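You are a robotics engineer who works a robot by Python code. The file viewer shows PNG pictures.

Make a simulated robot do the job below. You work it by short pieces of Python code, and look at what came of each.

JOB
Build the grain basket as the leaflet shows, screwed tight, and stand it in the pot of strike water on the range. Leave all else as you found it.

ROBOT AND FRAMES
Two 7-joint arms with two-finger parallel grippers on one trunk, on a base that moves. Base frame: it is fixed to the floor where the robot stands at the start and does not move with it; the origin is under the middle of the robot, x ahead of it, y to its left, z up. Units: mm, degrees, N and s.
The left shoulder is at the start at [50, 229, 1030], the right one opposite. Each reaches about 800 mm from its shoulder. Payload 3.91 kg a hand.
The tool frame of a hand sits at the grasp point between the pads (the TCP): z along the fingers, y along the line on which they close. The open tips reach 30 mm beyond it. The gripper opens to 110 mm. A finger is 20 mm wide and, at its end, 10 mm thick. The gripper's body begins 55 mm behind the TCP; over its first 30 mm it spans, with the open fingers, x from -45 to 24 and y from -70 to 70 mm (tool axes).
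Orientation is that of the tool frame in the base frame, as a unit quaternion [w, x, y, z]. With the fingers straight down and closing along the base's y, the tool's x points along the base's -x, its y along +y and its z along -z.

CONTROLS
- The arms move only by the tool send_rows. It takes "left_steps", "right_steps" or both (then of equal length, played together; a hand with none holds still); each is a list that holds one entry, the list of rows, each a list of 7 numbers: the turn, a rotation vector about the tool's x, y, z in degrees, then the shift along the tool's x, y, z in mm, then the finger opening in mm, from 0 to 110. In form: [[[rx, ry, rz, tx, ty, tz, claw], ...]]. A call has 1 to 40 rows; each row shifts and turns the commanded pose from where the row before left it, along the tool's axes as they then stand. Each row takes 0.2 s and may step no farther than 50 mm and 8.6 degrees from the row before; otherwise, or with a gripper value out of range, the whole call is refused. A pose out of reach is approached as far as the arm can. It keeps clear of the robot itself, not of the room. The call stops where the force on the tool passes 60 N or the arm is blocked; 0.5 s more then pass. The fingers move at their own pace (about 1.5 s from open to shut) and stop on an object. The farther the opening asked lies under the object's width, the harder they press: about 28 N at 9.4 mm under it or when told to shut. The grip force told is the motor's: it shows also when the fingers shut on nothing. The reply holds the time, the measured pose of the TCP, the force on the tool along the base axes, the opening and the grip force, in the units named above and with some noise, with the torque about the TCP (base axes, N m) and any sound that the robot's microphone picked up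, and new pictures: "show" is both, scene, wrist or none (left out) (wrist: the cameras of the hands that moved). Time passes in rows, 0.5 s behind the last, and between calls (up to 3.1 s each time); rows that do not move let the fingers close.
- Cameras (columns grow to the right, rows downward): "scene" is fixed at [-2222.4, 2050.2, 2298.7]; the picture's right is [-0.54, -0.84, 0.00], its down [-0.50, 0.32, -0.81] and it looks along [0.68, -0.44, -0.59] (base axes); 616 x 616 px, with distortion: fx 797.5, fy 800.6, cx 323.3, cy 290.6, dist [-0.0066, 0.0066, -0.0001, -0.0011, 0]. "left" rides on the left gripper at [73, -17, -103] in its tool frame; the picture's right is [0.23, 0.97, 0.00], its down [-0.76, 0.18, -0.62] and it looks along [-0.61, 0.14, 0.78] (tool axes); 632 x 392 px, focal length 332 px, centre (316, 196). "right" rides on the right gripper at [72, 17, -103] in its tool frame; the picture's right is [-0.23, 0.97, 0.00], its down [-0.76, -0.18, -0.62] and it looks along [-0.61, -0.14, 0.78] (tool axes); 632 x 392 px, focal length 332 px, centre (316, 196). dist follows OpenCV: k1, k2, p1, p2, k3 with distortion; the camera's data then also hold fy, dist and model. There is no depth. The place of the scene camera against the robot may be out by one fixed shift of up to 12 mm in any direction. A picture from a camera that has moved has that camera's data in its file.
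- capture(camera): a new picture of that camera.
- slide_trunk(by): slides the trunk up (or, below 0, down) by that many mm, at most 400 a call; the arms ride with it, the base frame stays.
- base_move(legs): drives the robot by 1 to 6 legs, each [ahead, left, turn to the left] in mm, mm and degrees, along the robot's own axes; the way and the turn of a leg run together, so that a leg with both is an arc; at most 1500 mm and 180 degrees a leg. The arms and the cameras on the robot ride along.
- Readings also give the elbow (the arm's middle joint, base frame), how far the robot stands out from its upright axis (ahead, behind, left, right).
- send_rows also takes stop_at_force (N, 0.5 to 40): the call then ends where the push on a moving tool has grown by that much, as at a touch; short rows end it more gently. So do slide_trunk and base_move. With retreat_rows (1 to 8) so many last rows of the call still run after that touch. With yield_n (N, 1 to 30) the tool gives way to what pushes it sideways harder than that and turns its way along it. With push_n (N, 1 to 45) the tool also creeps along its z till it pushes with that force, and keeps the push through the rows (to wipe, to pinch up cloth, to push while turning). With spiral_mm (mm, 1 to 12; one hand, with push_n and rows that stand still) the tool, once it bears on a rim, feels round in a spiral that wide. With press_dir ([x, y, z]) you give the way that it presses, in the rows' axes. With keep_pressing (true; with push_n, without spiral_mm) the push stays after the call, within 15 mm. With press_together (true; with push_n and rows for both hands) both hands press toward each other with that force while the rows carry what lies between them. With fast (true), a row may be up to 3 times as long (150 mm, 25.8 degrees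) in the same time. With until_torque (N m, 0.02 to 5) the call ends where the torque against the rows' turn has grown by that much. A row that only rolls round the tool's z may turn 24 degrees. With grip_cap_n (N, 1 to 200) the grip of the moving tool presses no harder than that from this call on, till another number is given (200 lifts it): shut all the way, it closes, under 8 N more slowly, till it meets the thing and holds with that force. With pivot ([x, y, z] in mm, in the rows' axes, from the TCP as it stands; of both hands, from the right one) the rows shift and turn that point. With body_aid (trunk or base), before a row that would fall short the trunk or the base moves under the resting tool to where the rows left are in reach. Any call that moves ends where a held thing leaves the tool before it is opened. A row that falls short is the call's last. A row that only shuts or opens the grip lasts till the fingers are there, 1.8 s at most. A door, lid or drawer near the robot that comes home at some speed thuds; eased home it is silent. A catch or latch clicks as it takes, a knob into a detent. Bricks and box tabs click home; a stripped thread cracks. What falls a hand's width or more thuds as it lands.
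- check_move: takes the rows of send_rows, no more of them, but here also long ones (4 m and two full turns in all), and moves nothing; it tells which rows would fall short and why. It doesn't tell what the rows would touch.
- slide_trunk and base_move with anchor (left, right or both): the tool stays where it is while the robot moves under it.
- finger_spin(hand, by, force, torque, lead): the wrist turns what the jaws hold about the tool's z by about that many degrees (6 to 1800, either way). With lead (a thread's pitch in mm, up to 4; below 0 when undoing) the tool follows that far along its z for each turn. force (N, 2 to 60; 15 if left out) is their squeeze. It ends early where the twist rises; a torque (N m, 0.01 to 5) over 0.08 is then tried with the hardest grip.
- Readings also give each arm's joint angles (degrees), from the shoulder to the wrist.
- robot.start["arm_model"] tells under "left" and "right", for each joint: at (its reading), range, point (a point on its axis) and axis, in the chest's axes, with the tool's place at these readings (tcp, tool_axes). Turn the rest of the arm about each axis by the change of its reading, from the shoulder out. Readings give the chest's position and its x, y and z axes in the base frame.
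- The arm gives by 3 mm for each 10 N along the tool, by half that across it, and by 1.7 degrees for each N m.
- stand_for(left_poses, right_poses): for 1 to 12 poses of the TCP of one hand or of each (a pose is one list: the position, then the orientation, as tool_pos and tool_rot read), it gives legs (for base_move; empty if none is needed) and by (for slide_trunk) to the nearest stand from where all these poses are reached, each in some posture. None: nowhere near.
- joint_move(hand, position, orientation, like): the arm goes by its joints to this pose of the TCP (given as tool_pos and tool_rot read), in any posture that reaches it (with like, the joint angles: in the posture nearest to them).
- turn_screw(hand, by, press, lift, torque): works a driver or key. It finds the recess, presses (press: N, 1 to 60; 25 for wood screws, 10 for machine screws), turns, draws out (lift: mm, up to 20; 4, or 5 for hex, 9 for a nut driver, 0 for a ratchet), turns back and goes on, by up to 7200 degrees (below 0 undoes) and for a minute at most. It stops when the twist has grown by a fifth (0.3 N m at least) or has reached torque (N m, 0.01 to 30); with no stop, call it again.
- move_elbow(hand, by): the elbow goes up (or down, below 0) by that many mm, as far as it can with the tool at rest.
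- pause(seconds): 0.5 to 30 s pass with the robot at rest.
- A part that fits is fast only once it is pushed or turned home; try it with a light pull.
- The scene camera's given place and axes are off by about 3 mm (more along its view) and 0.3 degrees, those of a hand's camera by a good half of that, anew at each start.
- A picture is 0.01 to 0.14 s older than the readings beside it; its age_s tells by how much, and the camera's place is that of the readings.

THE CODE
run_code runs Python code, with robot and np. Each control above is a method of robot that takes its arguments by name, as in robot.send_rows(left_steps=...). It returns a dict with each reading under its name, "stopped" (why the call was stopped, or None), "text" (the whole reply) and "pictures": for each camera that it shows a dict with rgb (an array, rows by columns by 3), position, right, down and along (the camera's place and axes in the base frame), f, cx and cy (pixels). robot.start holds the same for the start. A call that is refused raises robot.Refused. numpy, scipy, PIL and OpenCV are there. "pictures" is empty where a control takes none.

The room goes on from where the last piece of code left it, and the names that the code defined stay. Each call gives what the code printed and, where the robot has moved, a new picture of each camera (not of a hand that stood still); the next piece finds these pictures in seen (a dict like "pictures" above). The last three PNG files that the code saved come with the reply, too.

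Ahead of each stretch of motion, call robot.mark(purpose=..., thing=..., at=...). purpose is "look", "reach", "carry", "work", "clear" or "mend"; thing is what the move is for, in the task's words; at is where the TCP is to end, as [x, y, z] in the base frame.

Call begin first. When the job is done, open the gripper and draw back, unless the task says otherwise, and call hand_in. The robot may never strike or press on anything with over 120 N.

Request:
begin()

```text
The code runs in /workdir/runs/start0.
clock: 0.0
left_tool_pos: [347.4, 443.0, 1046.1]
left_tool_rot: [0.0, -0.001, 1.0, 0.0]
left_contact_force: [-0.3, 0.1, 0.2]
left_torque: [-0.01, -0.05, 0.01]
left_opening: 109.9
left_gripper_force: 0.0
left_joint angles: [4.2, 116.7, 12.5, 100.7, 119.8, -100.1, 15.4]
left_elbow: [58.6, 504.2, 1173.0]
right_tool_pos: [352.1, 6.8, 1072.7]
right_tool_rot: [0.0, 0.001, 1.0, 0.0]
right_contact_force: [-0.2, -0.3, 2.1]
right_torque: [0.02, 0.0, -0.01]
right_opening: 110.0
right_gripper_force: 0.1
right_joint angles: [112.1, 11.5, -71.6, 93.2, -65.6, 110.0, -90.3]
right_elbow: [332.9, -272.1, 1149.3]
trunk travel left (down, up): [-250.0, 253.0]
robot x, y, heading: [-4.0, 4.8, -0.1]
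stands out: [406.0, 295.0, 572.0, 333.0]
chest position: [-0.2, 0.6, 1030.3]
chest axes: [[1.0, 0.0, 0.0], [0.0, 1.0, 0.0], [0.0, 0.0, 1.0]]
at 0 s; pictures: scene, right, left
```

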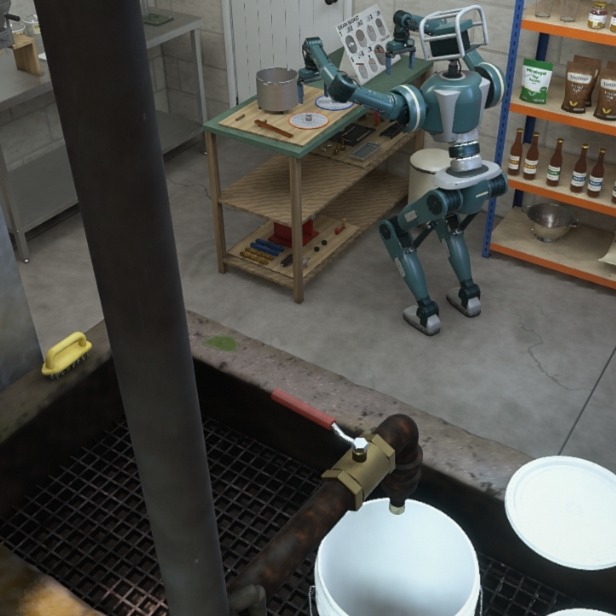

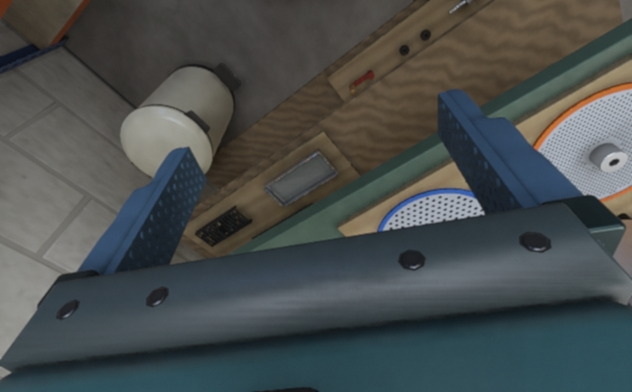

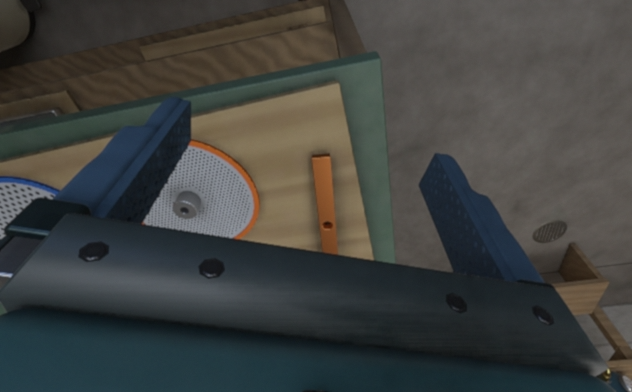

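```python
from PIL import Image
import cv2, json
print(robot.start.keys())
for k,v in robot.start.items():
    if k not in('pictures','text'): print(k,v)
for c,p in robot.start['pictures'].items():
    print(c,{k:(v if k!='rgb' else v.shape) for k,v in p.items()})
sc=robot.start['pictures']['scene']['rgb']
def crop(rgb,x0,y0,x1,y1,s,name):
    im=Image.fromarray(rgb[y0:y1,x0:x1]).resize(((x1-x0)*s,(y1-y0)*s),Image.LANCZOS); im.save(name)
crop(sc,190,0,450,180,5,'a.png')
crop(sc,0,0,616,616,2,'b.png')
```

```text
dict_keys(['stopped', 'text', 'clock', 'left_tool_pos', 'left_tool_rot', 'left_contact_force', 'left_torque', 'left_opening', 'left_gripper_force', 'left_joint angles', 'left_elbow', 'right_tool_pos', 'right_tool_rot', 'right_contact_force', 'right_torque', 'right_opening', 'right_gripper_force', 'right_joint angles', 'right_elbow', 'trunk travel left (down, up)', 'robot x, y, heading', 'stands out', 'chest position', 'chest axes', 'pictures', 'arm_model'])
stopped None
clock 0.0
left_tool_pos [347.4, 443.0, 1046.1]
left_tool_rot [0.0, -0.001, 1.0, 0.0]
left_contact_force [-0.3, 0.1, 0.2]
left_torque [-0.01, -0.05, 0.01]
left_opening 109.9
left_gripper_force 0.0
left_joint angles [4.2, 116.7, 12.5, 100.7, 119.8, -100.1, 15.4]
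left_elbow [58.6, 504.2, 1173.0]
right_tool_pos [352.1, 6.8, 1072.7]
right_tool_rot [0.0, 0.001, 1.0, 0.0]
right_contact_force [-0.2, -0.3, 2.1]
right_torque [0.02, 0.0, -0.01]
right_opening 110.0
right_gripper_force 0.1
right_joint angles [112.1, 11.5, -71.6, 93.2, -65.6, 110.0, -90.3]
right_elbow [332.9, -272.1, 1149.3]
trunk travel left (down, up) [-250.0, 253.0]
robot x, y, heading [-4.0, 4.8, -0.1]
stands out [406.0, 295.0, 572.0, 333.0]
chest position [-0.2, 0.6, 1030.3]
chest axes [[1.0, 0.0, 0.0], [0.0, 1.0, 0.0], [0.0, 0.0, 1.0]]
arm_model {'left': {'at': [4.19, 116.71, 12.48, 100.66, 119.81, -100.13, 15.43], 'range': [[-66.0, 170.0], [-23.0, 147.0], [-147.0, 147.0], [2.0, 144.0], [-164.0, 164.0], [-115.0, 115.0], [-172.0, 172.0]], 'point': [[50.0, 164.6, 0.0], [50.0, 229.0, 0.0], [46.9, 312.1, 41.7], [59.0, 504.0, 144.3], [153.0, 496.1, 171.0], [346.6, 442.9, 207.0], [346.7, 442.9, 152.0]], 'axis': [[0.0, -1.0, 0.0], [0.9973, 0.0, 0.0731], [0.0329, -0.8933, -0.4483], [0.2794, 0.4389, -0.854], [-0.9491, 0.2608, -0.1765], [-0.2649, -0.9643, -0.0002], [-0.0007, 0.0, 1.0]], 'slides': [False, False, False, False, False, False, False], 'tcp': [346.8, 442.9, 17.0], 'tool_axes': [[-1.0, -0.0012, -0.0007], [-0.0012, 1.0, 0.0], [0.0007, 0.0, -1.0]]}, 'right': {'at': [112.13, 11.49, -71.63, 93.21, -65.56, 109.96, -90.3], 'range': [[-66.0, 170.0], [-23.0, 147.0], [-147.0, 147.0], [2.0, 144.0], [-164.0, 164.0], [-115.0, 115.0], [-172.0, 172.0]], 'point': [[50.0, -164.6, 0.0], [50.0, -229.0, 0.0], [134.4, -247.5, 34.3], [332.5, -272.1, 121.7], [351.3, -184.9, 162.3], [352.4, 6.9, 232.0], [352.4, 6.9, 177.0]], 'axis': [[0.0, -1.0, 0.0], [0.3767, 0.0, -0.9263], [0.9078, -0.1991, 0.3691], [-0.4156, -0.3088, 0.8555], [0.0054, 0.9397, 0.3419], [-1.0, 0.0058, -0.0001], [0.0001, 0.0006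, -1.0]], 'slides': [False, False, False, False, False, False, False], 'tcp': [352.4, 7.0, 42.0], 'tool_axes': [[-1.0, 0.0007, -0.0001], [0.0007, 1.0, 0.0006], [0.0001, 0.0006, -1.0]]}}
scene {'position': array([-2222.4,  2050.2,  2298.7]), 'right': array([-0.5394, -0.8421,  0.    ]), 'down': array([-0.4959,  0.3176, -0.8082]), 'along': array([ 0.6806, -0.4359, -0.5889]), 'f': 797.5, 'cx': 323.3, 'cy': 290.6, 'fy': 800.6, 'dist': array([-0.0066,  0.0066, -0.0001, -0.0011,  0.    ]), 'model': 'radial', 'age_s': 0.022, 'rgb': (616, 616, 3)}
right {'position': array([ 280.2,   25.3, 1174.9]), 'right': array([0.2264, 0.974 , 0.0014]), 'down': array([ 0.7615, -0.1779,  0.6233]), 'along': array([ 0.6073, -0.14  , -0.782 ]), 'f': 331.6, 'cx': 316.0, 'cy': 196.0, 'age_s': 0.035, 'rgb': (392, 632, 3)}
left {'position': array([ 273.2,  425.9, 1149.1]), 'right': array([-2.288e-01,  9.735e-01, -4.000e-04]), 'down': array([0.7609, 0.179 , 0.6237]), 'along': array([ 0.6072,  0.1423, -0.7816]), 'f': 331.6, 'cx': 316.0, 'cy': 196.0, 'age_s': 0.046, 'rgb': (392, 632, 3)}
at 0 s; pictures: a.png, b.png
```

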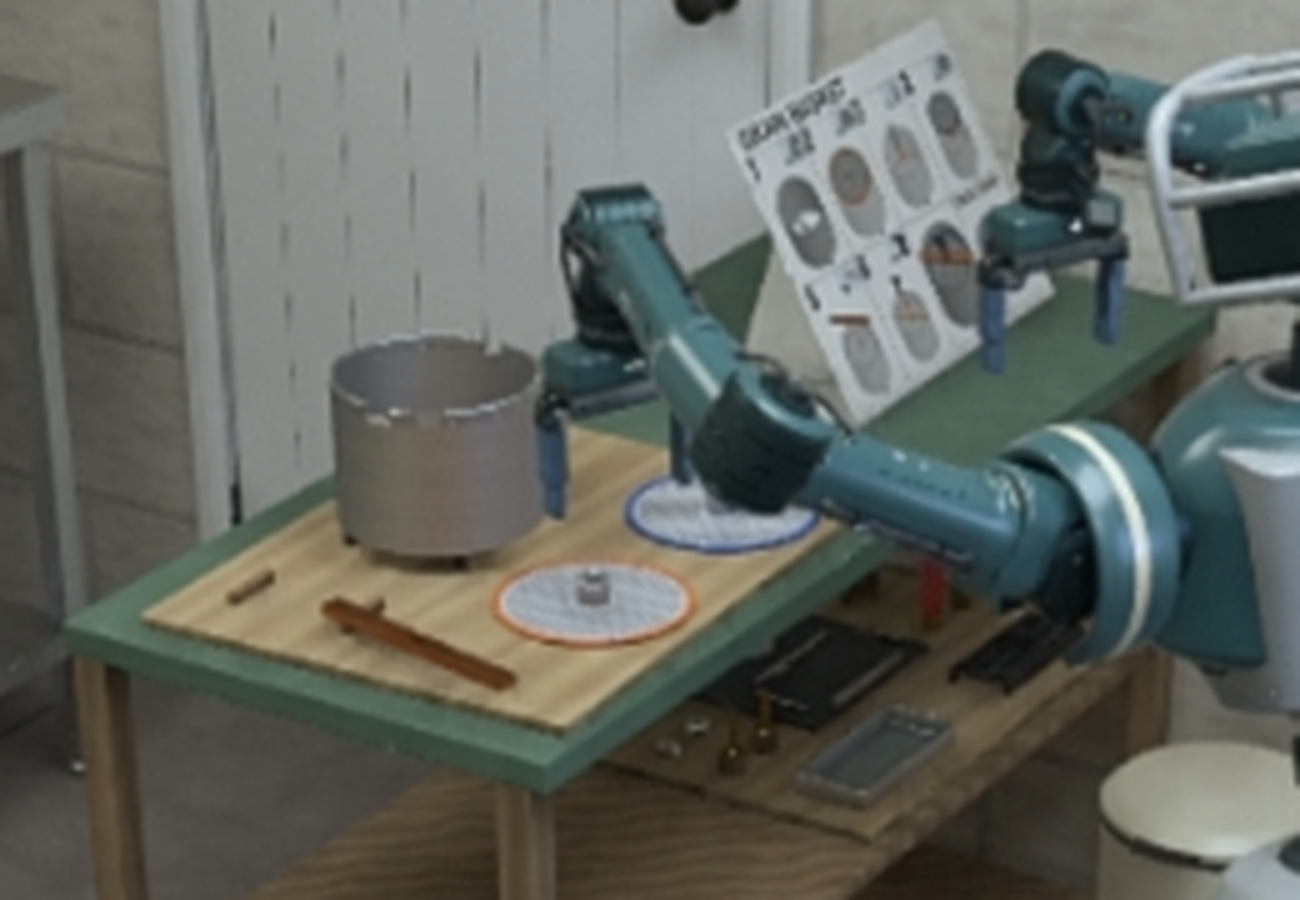

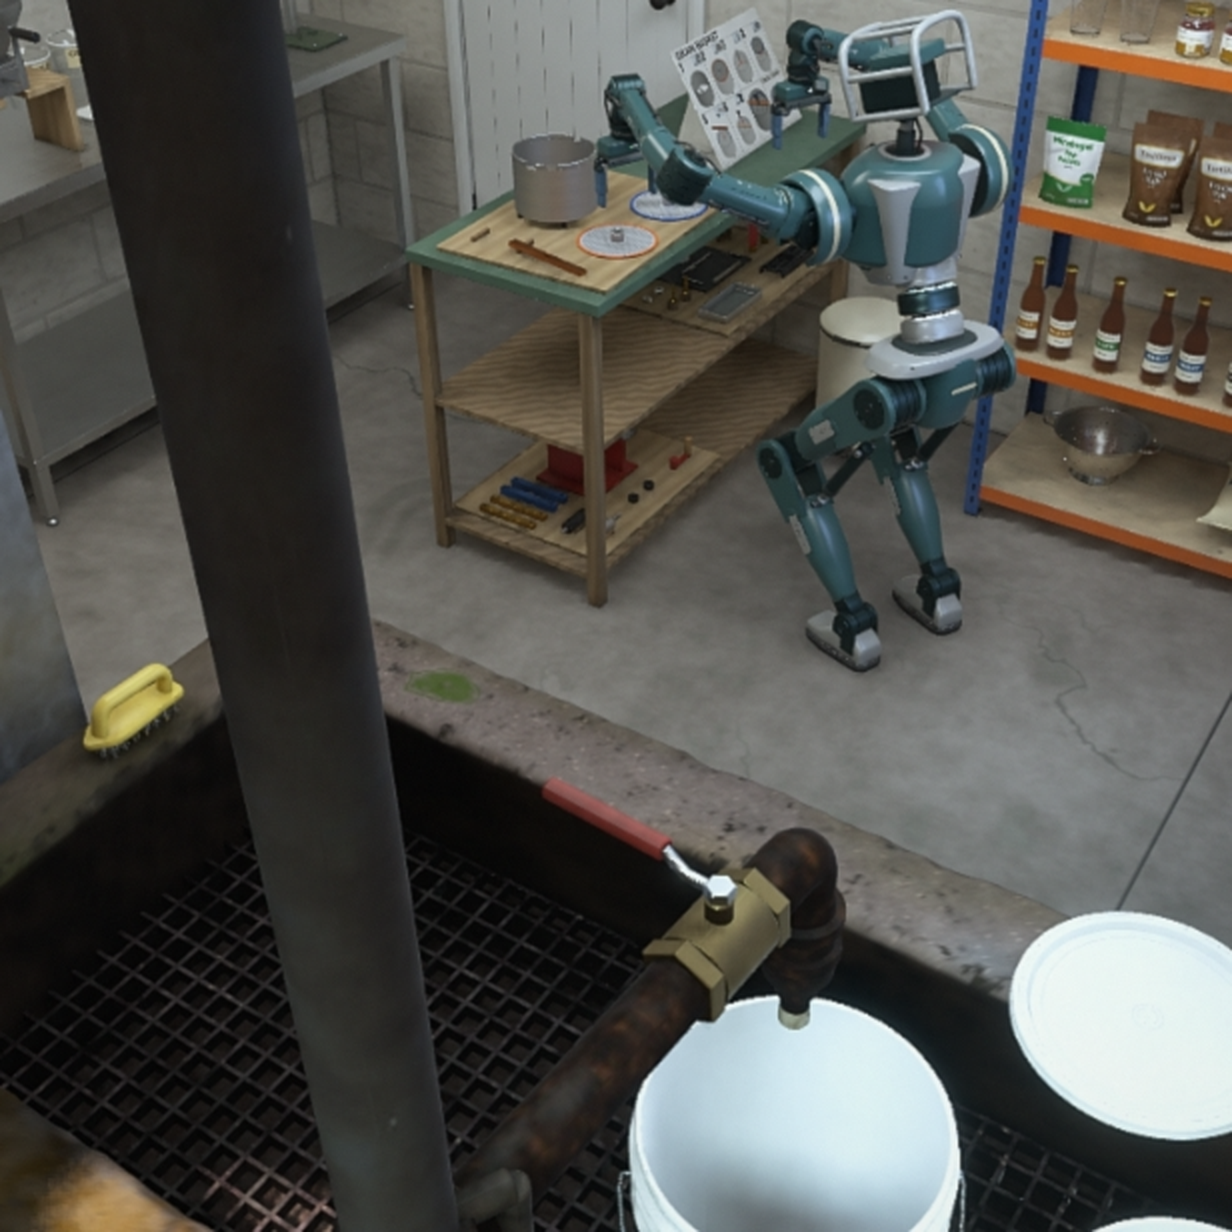

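```python
from scipy.spatial.transform import Rotation as Rot
np.set_printoptions(precision=1,suppress=True,linewidth=150)
def ray(p,u,v):
    f=p['f']; fy=p.get('fy',f)
    if 'dist' in p and p['dist'] is not None:
        K=np.array([[f,0,p['cx']],[0,fy,p['cy']],[0,0,1.]])
        x,y=cv2.undistortPoints(np.array([[[u,v]]],float),K,np.array(p['dist'],float))[0,0]
    else: x,y=(u-p['cx'])/f,(v-p['cy'])/fy
    d=np.array(p['right'])*x+np.array(p['down'])*y+np.array(p['along'])
    return np.array(p['position'],float),d/np.linalg.norm(d)
def proj(p,P):
    P=np.atleast_2d(np.array(P,float))-p['position']
    x=P@p['right'];y=P@p['down'];z=P@p['along']
    x=x/z;y=y/z
    if 'dist' in p and p['dist'] is not None:
        k1,k2,p1,p2,k3=p['dist'];r2=x*x+y*y;g=1+k1*r2+k2*r2*r2+k3*r2**3
        x,y=x*g+2*p1*x*y+p2*(r2+2*x*x),y*g+p1*(r2+2*y*y)+2*p2*x*y
    return np.stack([p['cx']+p['f']*x,p['cy']+p.get('fy',p['f'])*y],-1)
def onz(p,u,v,z):
    o,d=ray(p,u,v); return o+d*(z-o[2])/d[2]
def tri(*obs):
    A=np.zeros((3,3));b=np.zeros(3);rs=[]
    for p,u,v in obs:
        o,d=ray(p,u,v);M=np.eye(3)-np.outer(d,d);A+=M;b+=M@o;rs.append((o,M))
    X=np.linalg.solve(A,b)
    return X,[round(float(np.linalg.norm(M@(X-o))),1) for o,M in rs]
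def avg(cam,n=8):
    ps=[robot.capture(camera=cam) for _ in range(n)]
    ps=[q['pictures'][cam] if 'pictures' in q else q for q in ps]
    p=dict(ps[-1]); p['rgb']=np.mean([q['rgb'].astype(float) for q in ps],0).round().astype(np.uint8)
    for k in('position','right','down','along'): p[k]=np.mean([q[k] for q in ps],0)
    return p
r=robot.capture(camera='scene'); print(r.keys())
S0=avg('scene',12);L0=avg('left');R0=avg('right')
def crop(rgb,x0,y0,x1,y1,s,name,grid=0,rot=False):
    im=Image.fromarray(rgb[y0:y1,x0:x1]).resize(((x1-x0)*s,(y1-y0)*s),Image.BICUBIC)
    if grid:
        from PIL import ImageDraw
        d=ImageDraw.Draw(im)
        for x in range((x0//grid+1)*grid,x1,grid):
            X=(x-x0+.5)*s; d.line([(X,0),(X,10)],fill=(255,255,0)); d.text((X+2,10),str(x),fill=(255,255,0))
        for y in range((y0//grid+1)*grid,y1,grid):
            Y=(y-y0+.5)*s; d.line([(0,Y),(10,Y)],fill=(255,255,0)); d.text((12,Y-5),str(y),fill=(255,255,0))
    if rot: im=im.rotate(180)
    im.save(name)
crop(S0['rgb'],325,0,415,95,12,'a.png',10)
crop(S0['rgb'],200,55,360,165,8,'b.png',10)
crop(L0['rgb'],0,0,632,392,2,'c.png',50)
```

```text
dict_keys(['stopped', 'text', 'taken', 'pictures'])
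at 0 s; pictures: a.png, b.png, c.png
```

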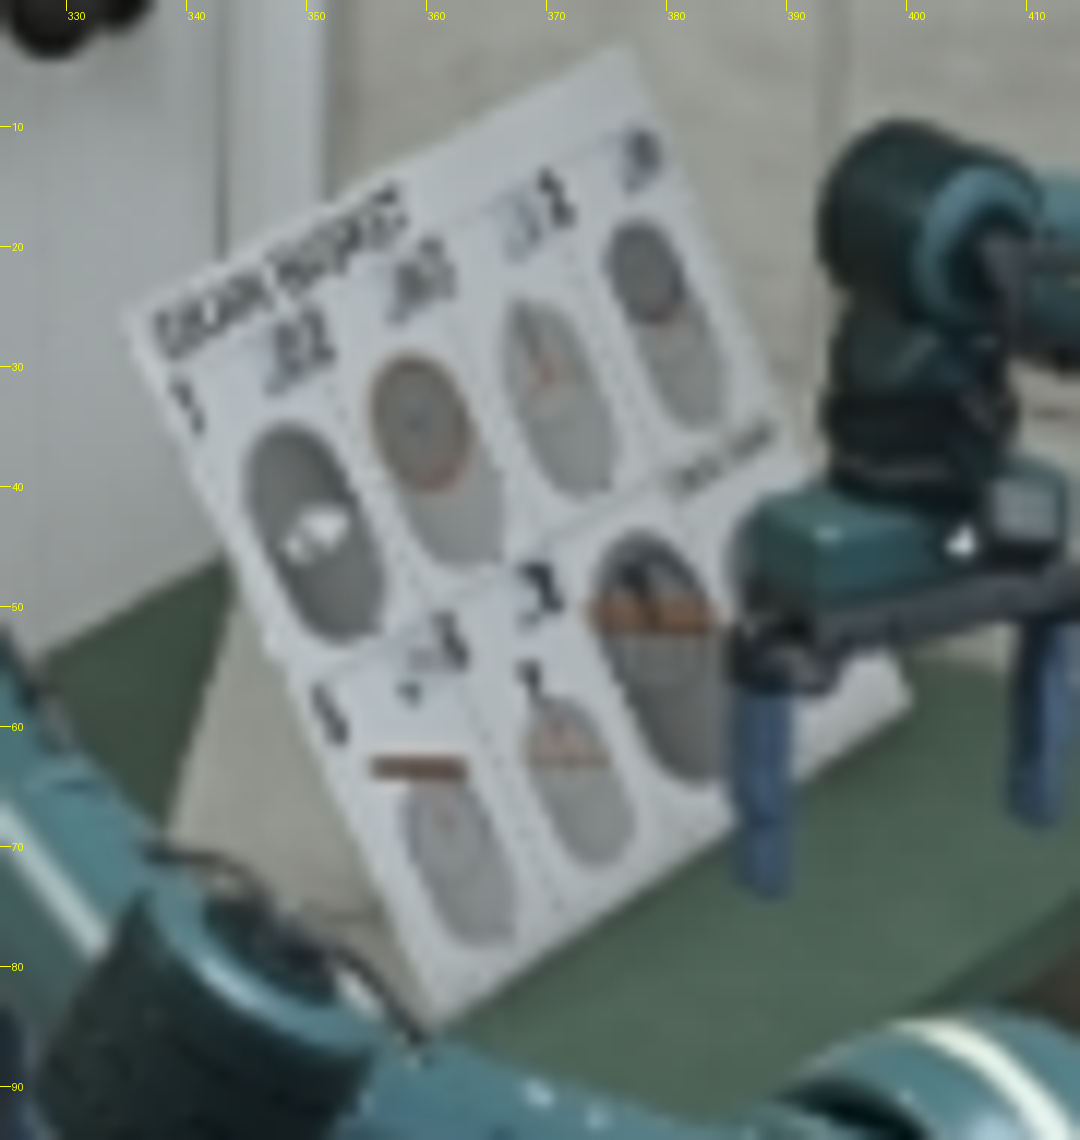

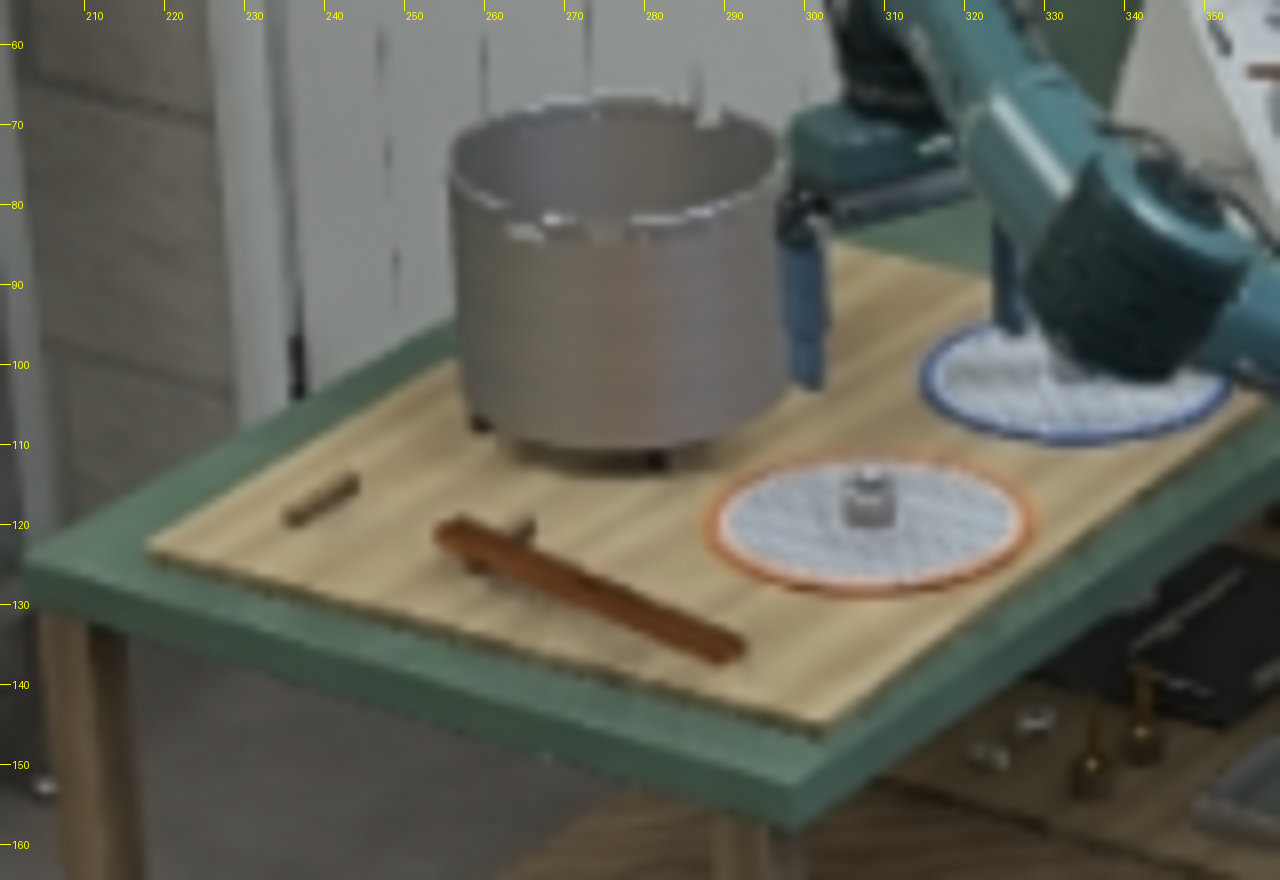

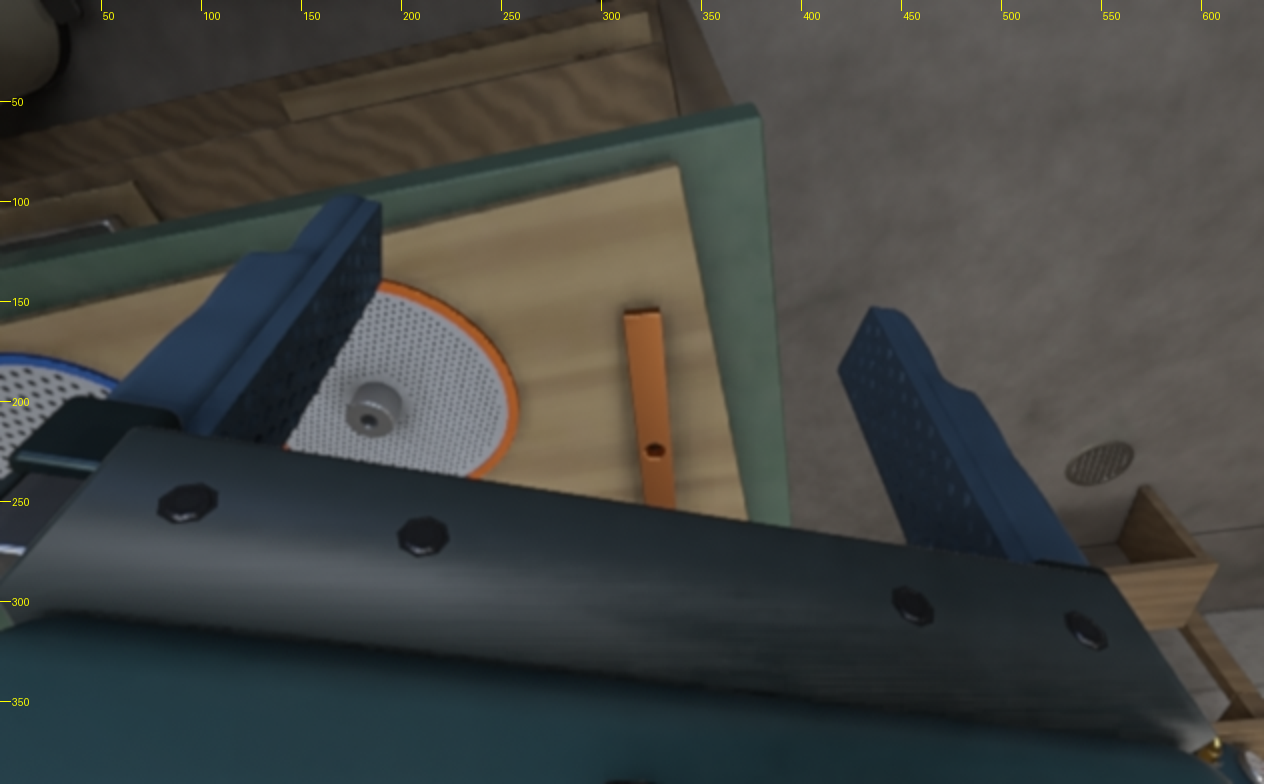

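```python
print('board corner',tri((S0,302.5,144.5),(L0,338.5,82)))
print('bench corner',tri((S0,298.5,151.5),(L0,380,58)))
print('hub top',tri((S0,308,115),(L0,184,209.5)))
print('bar end',tri((S0,290.5,135),(L0,320.5,156)))
```

```text
board corner (array([383.2, 477.5, 830. ]), [6.0, 6.0])
bench corner (array([356.2, 512.7, 818.1]), [6.9, 6.9])
hub top (array([557.6, 340.2, 862.3]), [8.0, 8.0])
bar end (array([468.5, 481.5, 836.9]), [9.7, 9.7])
at 0 s; pictures: none, as the robot has not moved
```

```python
for n,uv,z in [('leaf BL',(360.5,85),822),('leaf BR',(400.5,57.5),822),('stand back',(338,71),822),('bench FL',(298.5,151.5),820),('bench BL',(202.5,124),820),('bench FR',(433,61.5),820),
  ('board BL',(218,122.5),830),('peg',(239.5,117),835),('peg2',(262,122),835),('bar far',(255,120.5),850),('blue',(334,101.5),835),('orange',(308,120),835),('basket bot',(277,104),845)]:
    print(n,onz(S0,*uv,z))
BL=onz(S0,360.5,85,822);BR=onz(S0,400.5,57.5,822)
e=(BR-BL)/np.linalg.norm(BR-BL);print(e,np.linalg.norm(BR-BL))
for uv,B in (((334.5,25.5),BL),((376.5,3),BR)):
    o,d=ray(S0,*uv); t=((B-o)@e)/(d@e); print(o+t*d)
for z in (950,980,1000): print(onz(S0,276.5,74.5,z))
crop(R0['rgb'],0,0,632,392,2,'c.png',50)
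```

```text
leaf BL [ 809.6 -106.7  822. ]
leaf BR [1006.4 -498.9  822. ]
stand back [1022.4 -116.5  822. ]
bench FL [361.1 517.2 820. ]
bench BL [819.4 734.  820. ]
bench FR [ 873.3 -609.4  820. ]
board BL [776.4 678.7 830. ]
peg [766.9 577.  835. ]
peg2 [666.9 518.6 835. ]
bar far [667.3 552.4 850. ]
blue [685.1 129.1 835. ]
orange [576.1 337.7 835. ]
basket bot [781.2 376.6 845. ]
[ 0.4 -0.9  0. ] 438.9194727445348
[ 942.1  -40.1 1085. ]
[1143.1 -430.3 1078.4]
[856.  331.9 950. ]
[787.5 370.1 980. ]
[ 741.9  395.6 1000. ]
at 0 s; pictures: c.png
```

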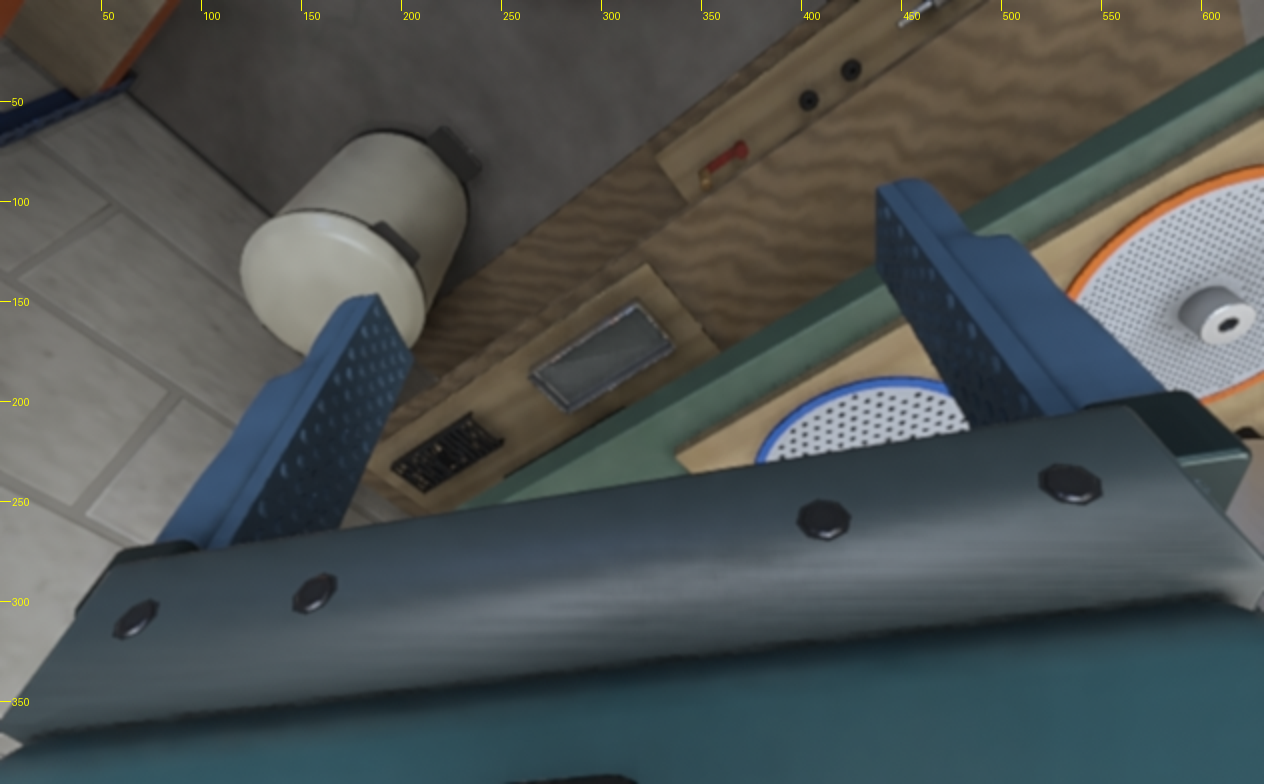

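```python
def ony(p,u,v,y):
    o,d=ray(p,u,v); return o+d*(y-o[1])/d[1]
crop(S0['rgb'],360,130,530,345,5,'a.png',20)
for y in (80,120,160): print(y,ony(S0,386,229,y),ony(S0,404,313,y))
print(onz(S0,404,315,0),onz(S0,436,330,0),onz(S0,446,298,0),onz(S0,477,313,0))
print('hub',tri((R0,614,162),(L0,184,209.5)))
print(onz(R0,338,227,830),onz(L0,338.5,82,830))
print(robot.stand_for(left_poses=[[783,373,1000,0,0.2,1,0]]))
print(robot.stand_for(right_poses=[[783,373,1100,0,-0.2,1,0],[783,373,900,0,-0.2,1,0]]))
```

```text
80 [308.1  80.  328. ] [131.9  80.  -53.3]
120 [256.8 120.  368. ] [ 84.1 120.   -5.5]
160 [205.4 160.  408. ] [ 36.3 160.   42.2]
[ 66.3 133.9   0. ] [-102.1   78.2    0. ] [  63.2 -118.4    0. ] [-107.4 -165.5    0. ]
hub (array([574.3, 327.5, 836.4]), [0.4, 0.4])
[610.7 -18.6 830. ] [378.9 472.9 830. ]
{'stopped': None, 'text': 'legs: [[225.0, 75.0, 0.0], [0.0, 0.0, -15.0]]\nby: 0.0', 'legs': [[225.0, 75.0, 0.0], [0.0, 0.0, -15.0]], 'by': 0.0, 'pictures': {}}
{'stopped': None, 'text': 'legs: [[150.0, 225.0, 0.0], [0.0, 0.0, 60.0]]\nby: 100.0', 'legs': [[150.0, 225.0, 0.0], [0.0, 0.0, 60.0]], 'by': 100.0, 'pictures': {}}
at 0 s; pictures: scene, a.png
```

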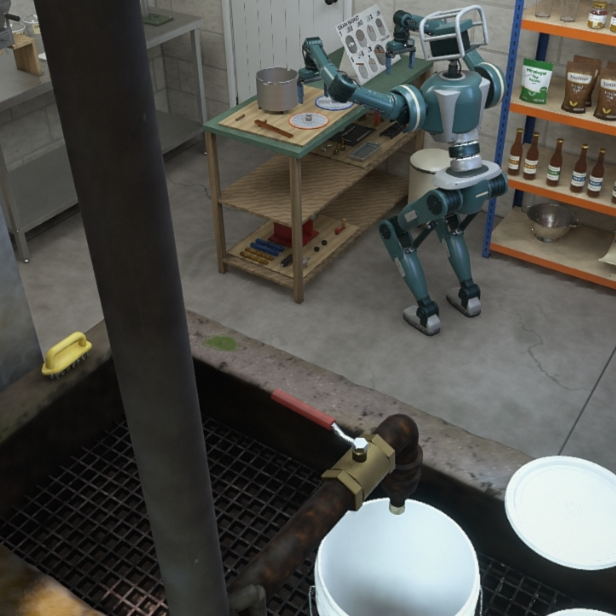

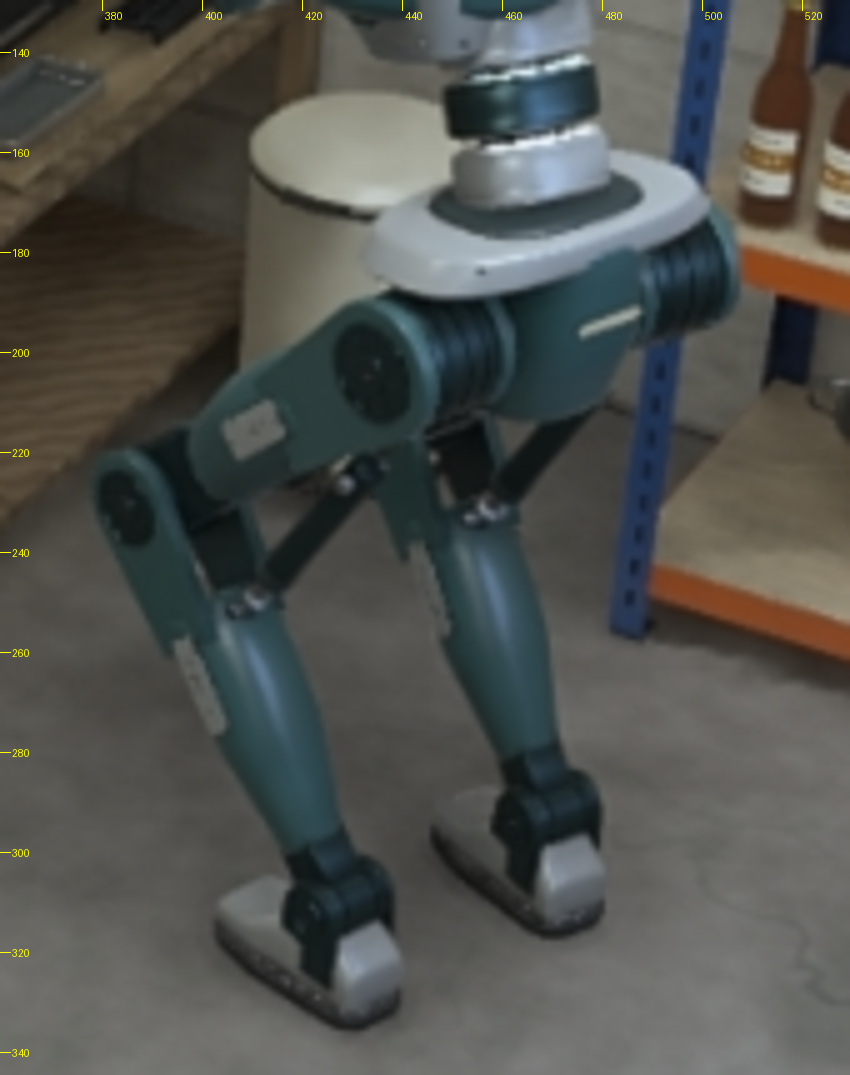

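```python
from scipy.optimize import least_squares
def shifted(p,s):
    q=dict(p);q['position']=p['position']+s;return q
def res(x):
    s=x[:3];zb=x[3];S=shifted(S0,s)
    r=[]
    r+=list(proj(S,[574.3,327.5,836.4])[0]-[308,115])
    r+=list(proj(S,onz(L0,338.5,82,zb))[0]-[302.5,144.5])
    r+=list(proj(S,onz(L0,380,58,x[4]))[0]-[298.5,151.5])
    r+=list(proj(S,onz(L0,320.5,156,x[5]))[0]-[290.5,135])
    r+=list(s/20)
    return r
o=least_squares(res,[0,0,0,815,805,825]);print(o.x,o.fun)
SSH=o.x[:3];S=shifted(S0,SSH);zb=o.x[3];zt=o.x[4]
FL=onz(L0,380,58,zt);FR=onz(S,433,61.5,zt);BLc=onz(S,202.5,124,zt)
print(FL,FR,BLc,onz(L0,338.5,82,zb),onz(R0,338,227,zb))
ed=onz(L0,338.5,82,zb)-onz(R0,338,227,zb);print(np.degrees(np.arctan2(-ed[0],ed[1])))
ed=FL-FR;print(np.degrees(np.arctan2(-ed[0],ed[1])))

def q2R(q): return Rot.from_quat([q[1],q[2],q[3],q[0]])
def R2q(R): x,y,z,w=R.as_quat(); return [float(w),float(x),float(y),float(z)]
DOWN=q2R([0,0,1,0])
def Rz(a): return Rot.from_euler('z',a,degrees=True)
def Ry(a): return Rot.from_euler('y',a,degrees=True)
def Rx(a): return Rot.from_euler('x',a,degrees=True)
ST=dict(robot.start)
def upd(r):
    for k,v in r.items():
        if k!='pictures': ST[k]=v
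    return r
def pose(h): return np.array(ST[h+'_tool_pos'],float),q2R(ST[h+'_tool_rot'])
def show(r=None,hs=('left','right')):
    print('stopped',ST.get('stopped'),'t',ST['clock'],'base',ST['robot x, y, heading'],'chest',ST['chest position'])
    for h in hs:
        p,R=pose(h);M=R.as_matrix()
        print(h,p,'x',np.round(M[:,0],3).tolist(),'z',np.round(M[:,2],3).tolist(),'F',ST[h+'_contact_force'],'T',ST[h+'_torque'],'open',ST[h+'_opening'],'gf',ST[h+'_gripper_force'],'J',ST[h+'_joint angles'])
    if r is not None:
        for l in r['text'].split('\n'):
            if not l.startswith(('left_','right_','clock','trunk travel','robot x','chest','stands out')): print('  >',l)
r=robot.check_move(right_steps=[[[0,0,0,0,0,10,110]]]);print(r)
```

```text
[-10.1  -3.6 -17.  811.7 800.8 819. ] [ 0.2  0.1 -0.5 -0.2 -0.2 -0.1  0.6  0.3 -0.5 -0.2 -0.8]
[355.6 511.4 800.8] [ 867.9 -617.   800.8] [814.  728.4 800.8] [385.  475.6 811.7] [628.3 -20.9 811.7]
26.1045802671273
24.41793012923254
{'stopped': None, 'text': 'every row is in reach', 'every row is in reach': '', 'pictures': {}}
at 0 s; pictures: scene
```

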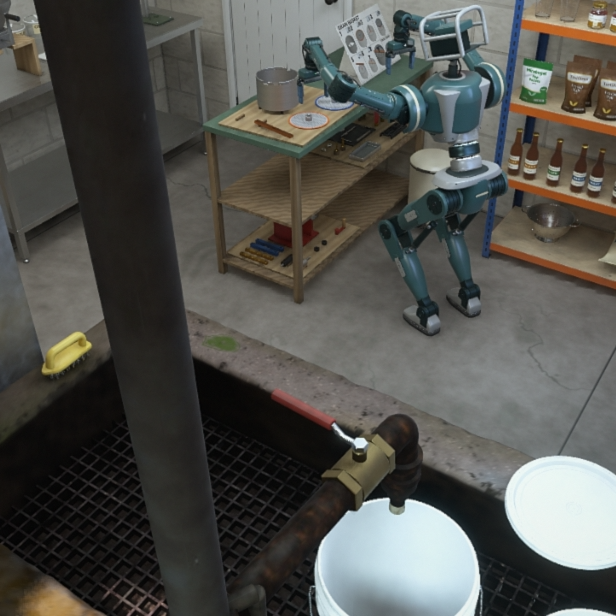

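```python
HB=24.5;OB=np.array([355.6,511.4,0]);RB=Rz(HB)
def W(a,l,z): return OB+RB.apply([a,l,z])
def B(P): return RB.inv().apply(np.array(P,float)-OB)
def drive_to(x,y,h,**k):
    x0,y0,h0=ST['robot x, y, heading']
    d=Rz(-h0).apply([x-x0,y-y0,0])[:2];th=(h-h0+180)%360-180;t=np.radians(th)
    if abs(t)>1e-3:
        V=np.array([[np.sin(t),-(1-np.cos(t))],[1-np.cos(t),np.sin(t)]])/t
        d=np.linalg.solve(V,d)
    return upd(robot.base_move(legs=[[float(d[0]),float(d[1]),float(th)]],**k))
T=W(-260,-360,0);print(T)
robot.mark(purpose='reach',thing='grain basket parts on the bench',at=[float(v) for v in W(92,-353,1200)])
r=upd(robot.slide_trunk(by=130));show(r);print(ST['stands out'])
r=drive_to(T[0],T[1],HB);show(r);print(ST['stands out'])
```

```text
[268.3  76.    0. ]
stopped None t 2.2 base [-4.0, 4.8, -0.1] chest [-1.0, -1.0, 1158.8]
left [ 346.8  443.4 1176.2] x [-1.0, -0.002, -0.0] z [0.0, 0.0, -1.0] F [0.6, 0.2, -0.8] T [-0.02, 0.01, -0.01] open 109.9 gf 0.0 J [4.1, 116.7, 12.8, 100.5, 119.9, -100.4, 15.4]
right [ 353.     6.5 1201.5] x [-1.0, 0.002, 0.0] z [0.0, 0.0, -1.0] F [0.5, 0.9, -0.3] T [0.0, -0.03, -0.04] open 110.0 gf 0.0 J [112.2, 11.4, -71.4, 93.0, -65.5, 110.2, -90.4]
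[406.0, 295.0, 572.0, 333.0]
stopped stopped in leg 1: the robot was blocked (the scanner: something stands in the base's way); the commanded pose is now the measured one t 8.6 base [258.1, 65.5, 23.5] chest [257.1, 63.7, 1157.4]
left [ 400.1  608.4 1177.7] x [-0.918, -0.398, 0.0] z [0.0, -0.002, -1.0] F [0.1, 0.5, 0.6] T [0.0, -0.02, 0.01] open 109.9 gf 0.0 J [4.1, 116.8, 12.8, 100.4, 119.9, -100.4, 15.4]
right [ 578.1  210.7 1202.7] x [-0.918, -0.396, 0.002] z [-0.002, -0.002, -1.0] F [-0.2, 0.2, -0.1] T [-0.02, -0.01, 0.01] open 110.0 gf 0.0 J [112.2, 11.4, -71.4, 92.9, -65.5, 110.2, -90.4]
  > stops so far: 1
  > stopped in leg 1: the robot was blocked (the scanner: something stands in the base's way); the commanded pose is now the measured one
[406.0, 295.0, 571.0, 333.0]
at 9 s; pictures: scene, right, left
```

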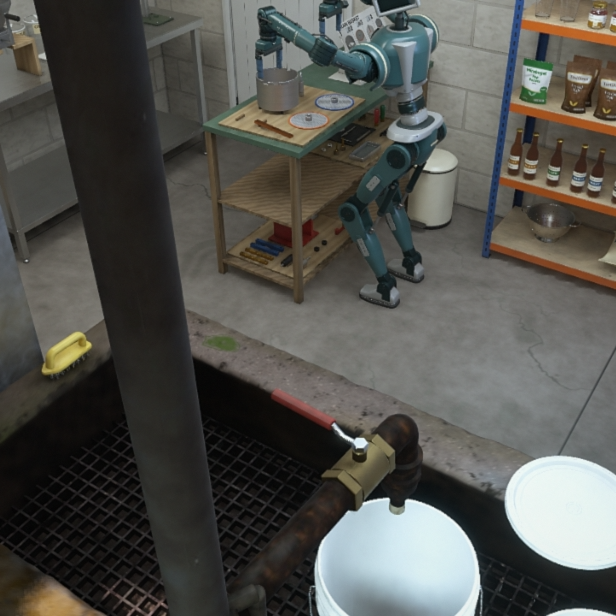

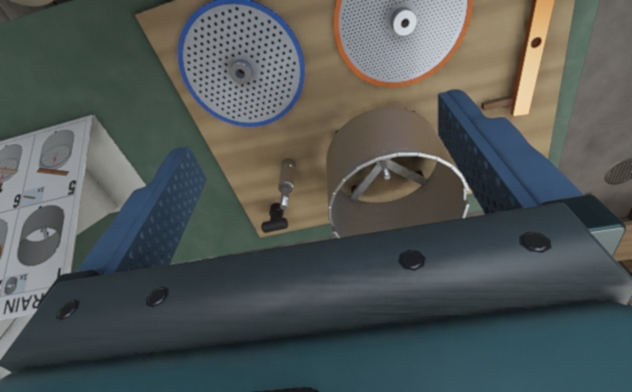

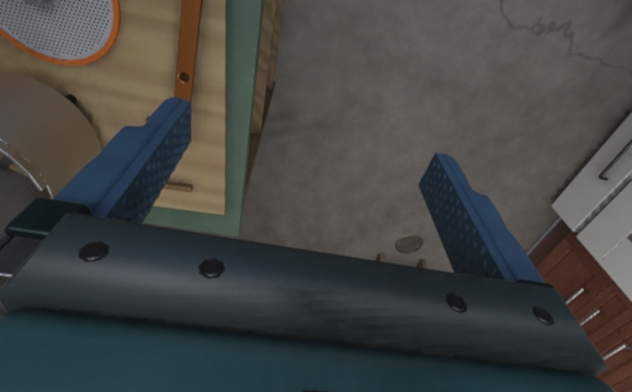

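```python
R1=avg('right');L1=avg('left');S1=shifted(avg('scene',10),SSH)
crop(R1['rgb'],160,0,580,270,3,'a.png',20)
crop(R1['rgb'],240,130,480,250,6,'b.png',20)
crop(S1['rgb'],200,55,380,165,7,'c.png',10)
print(B([258.1,65.5,0]))
```

```text
[-273.6 -365.3    0. ]
at 9 s; pictures: a.png, b.png, c.png
```

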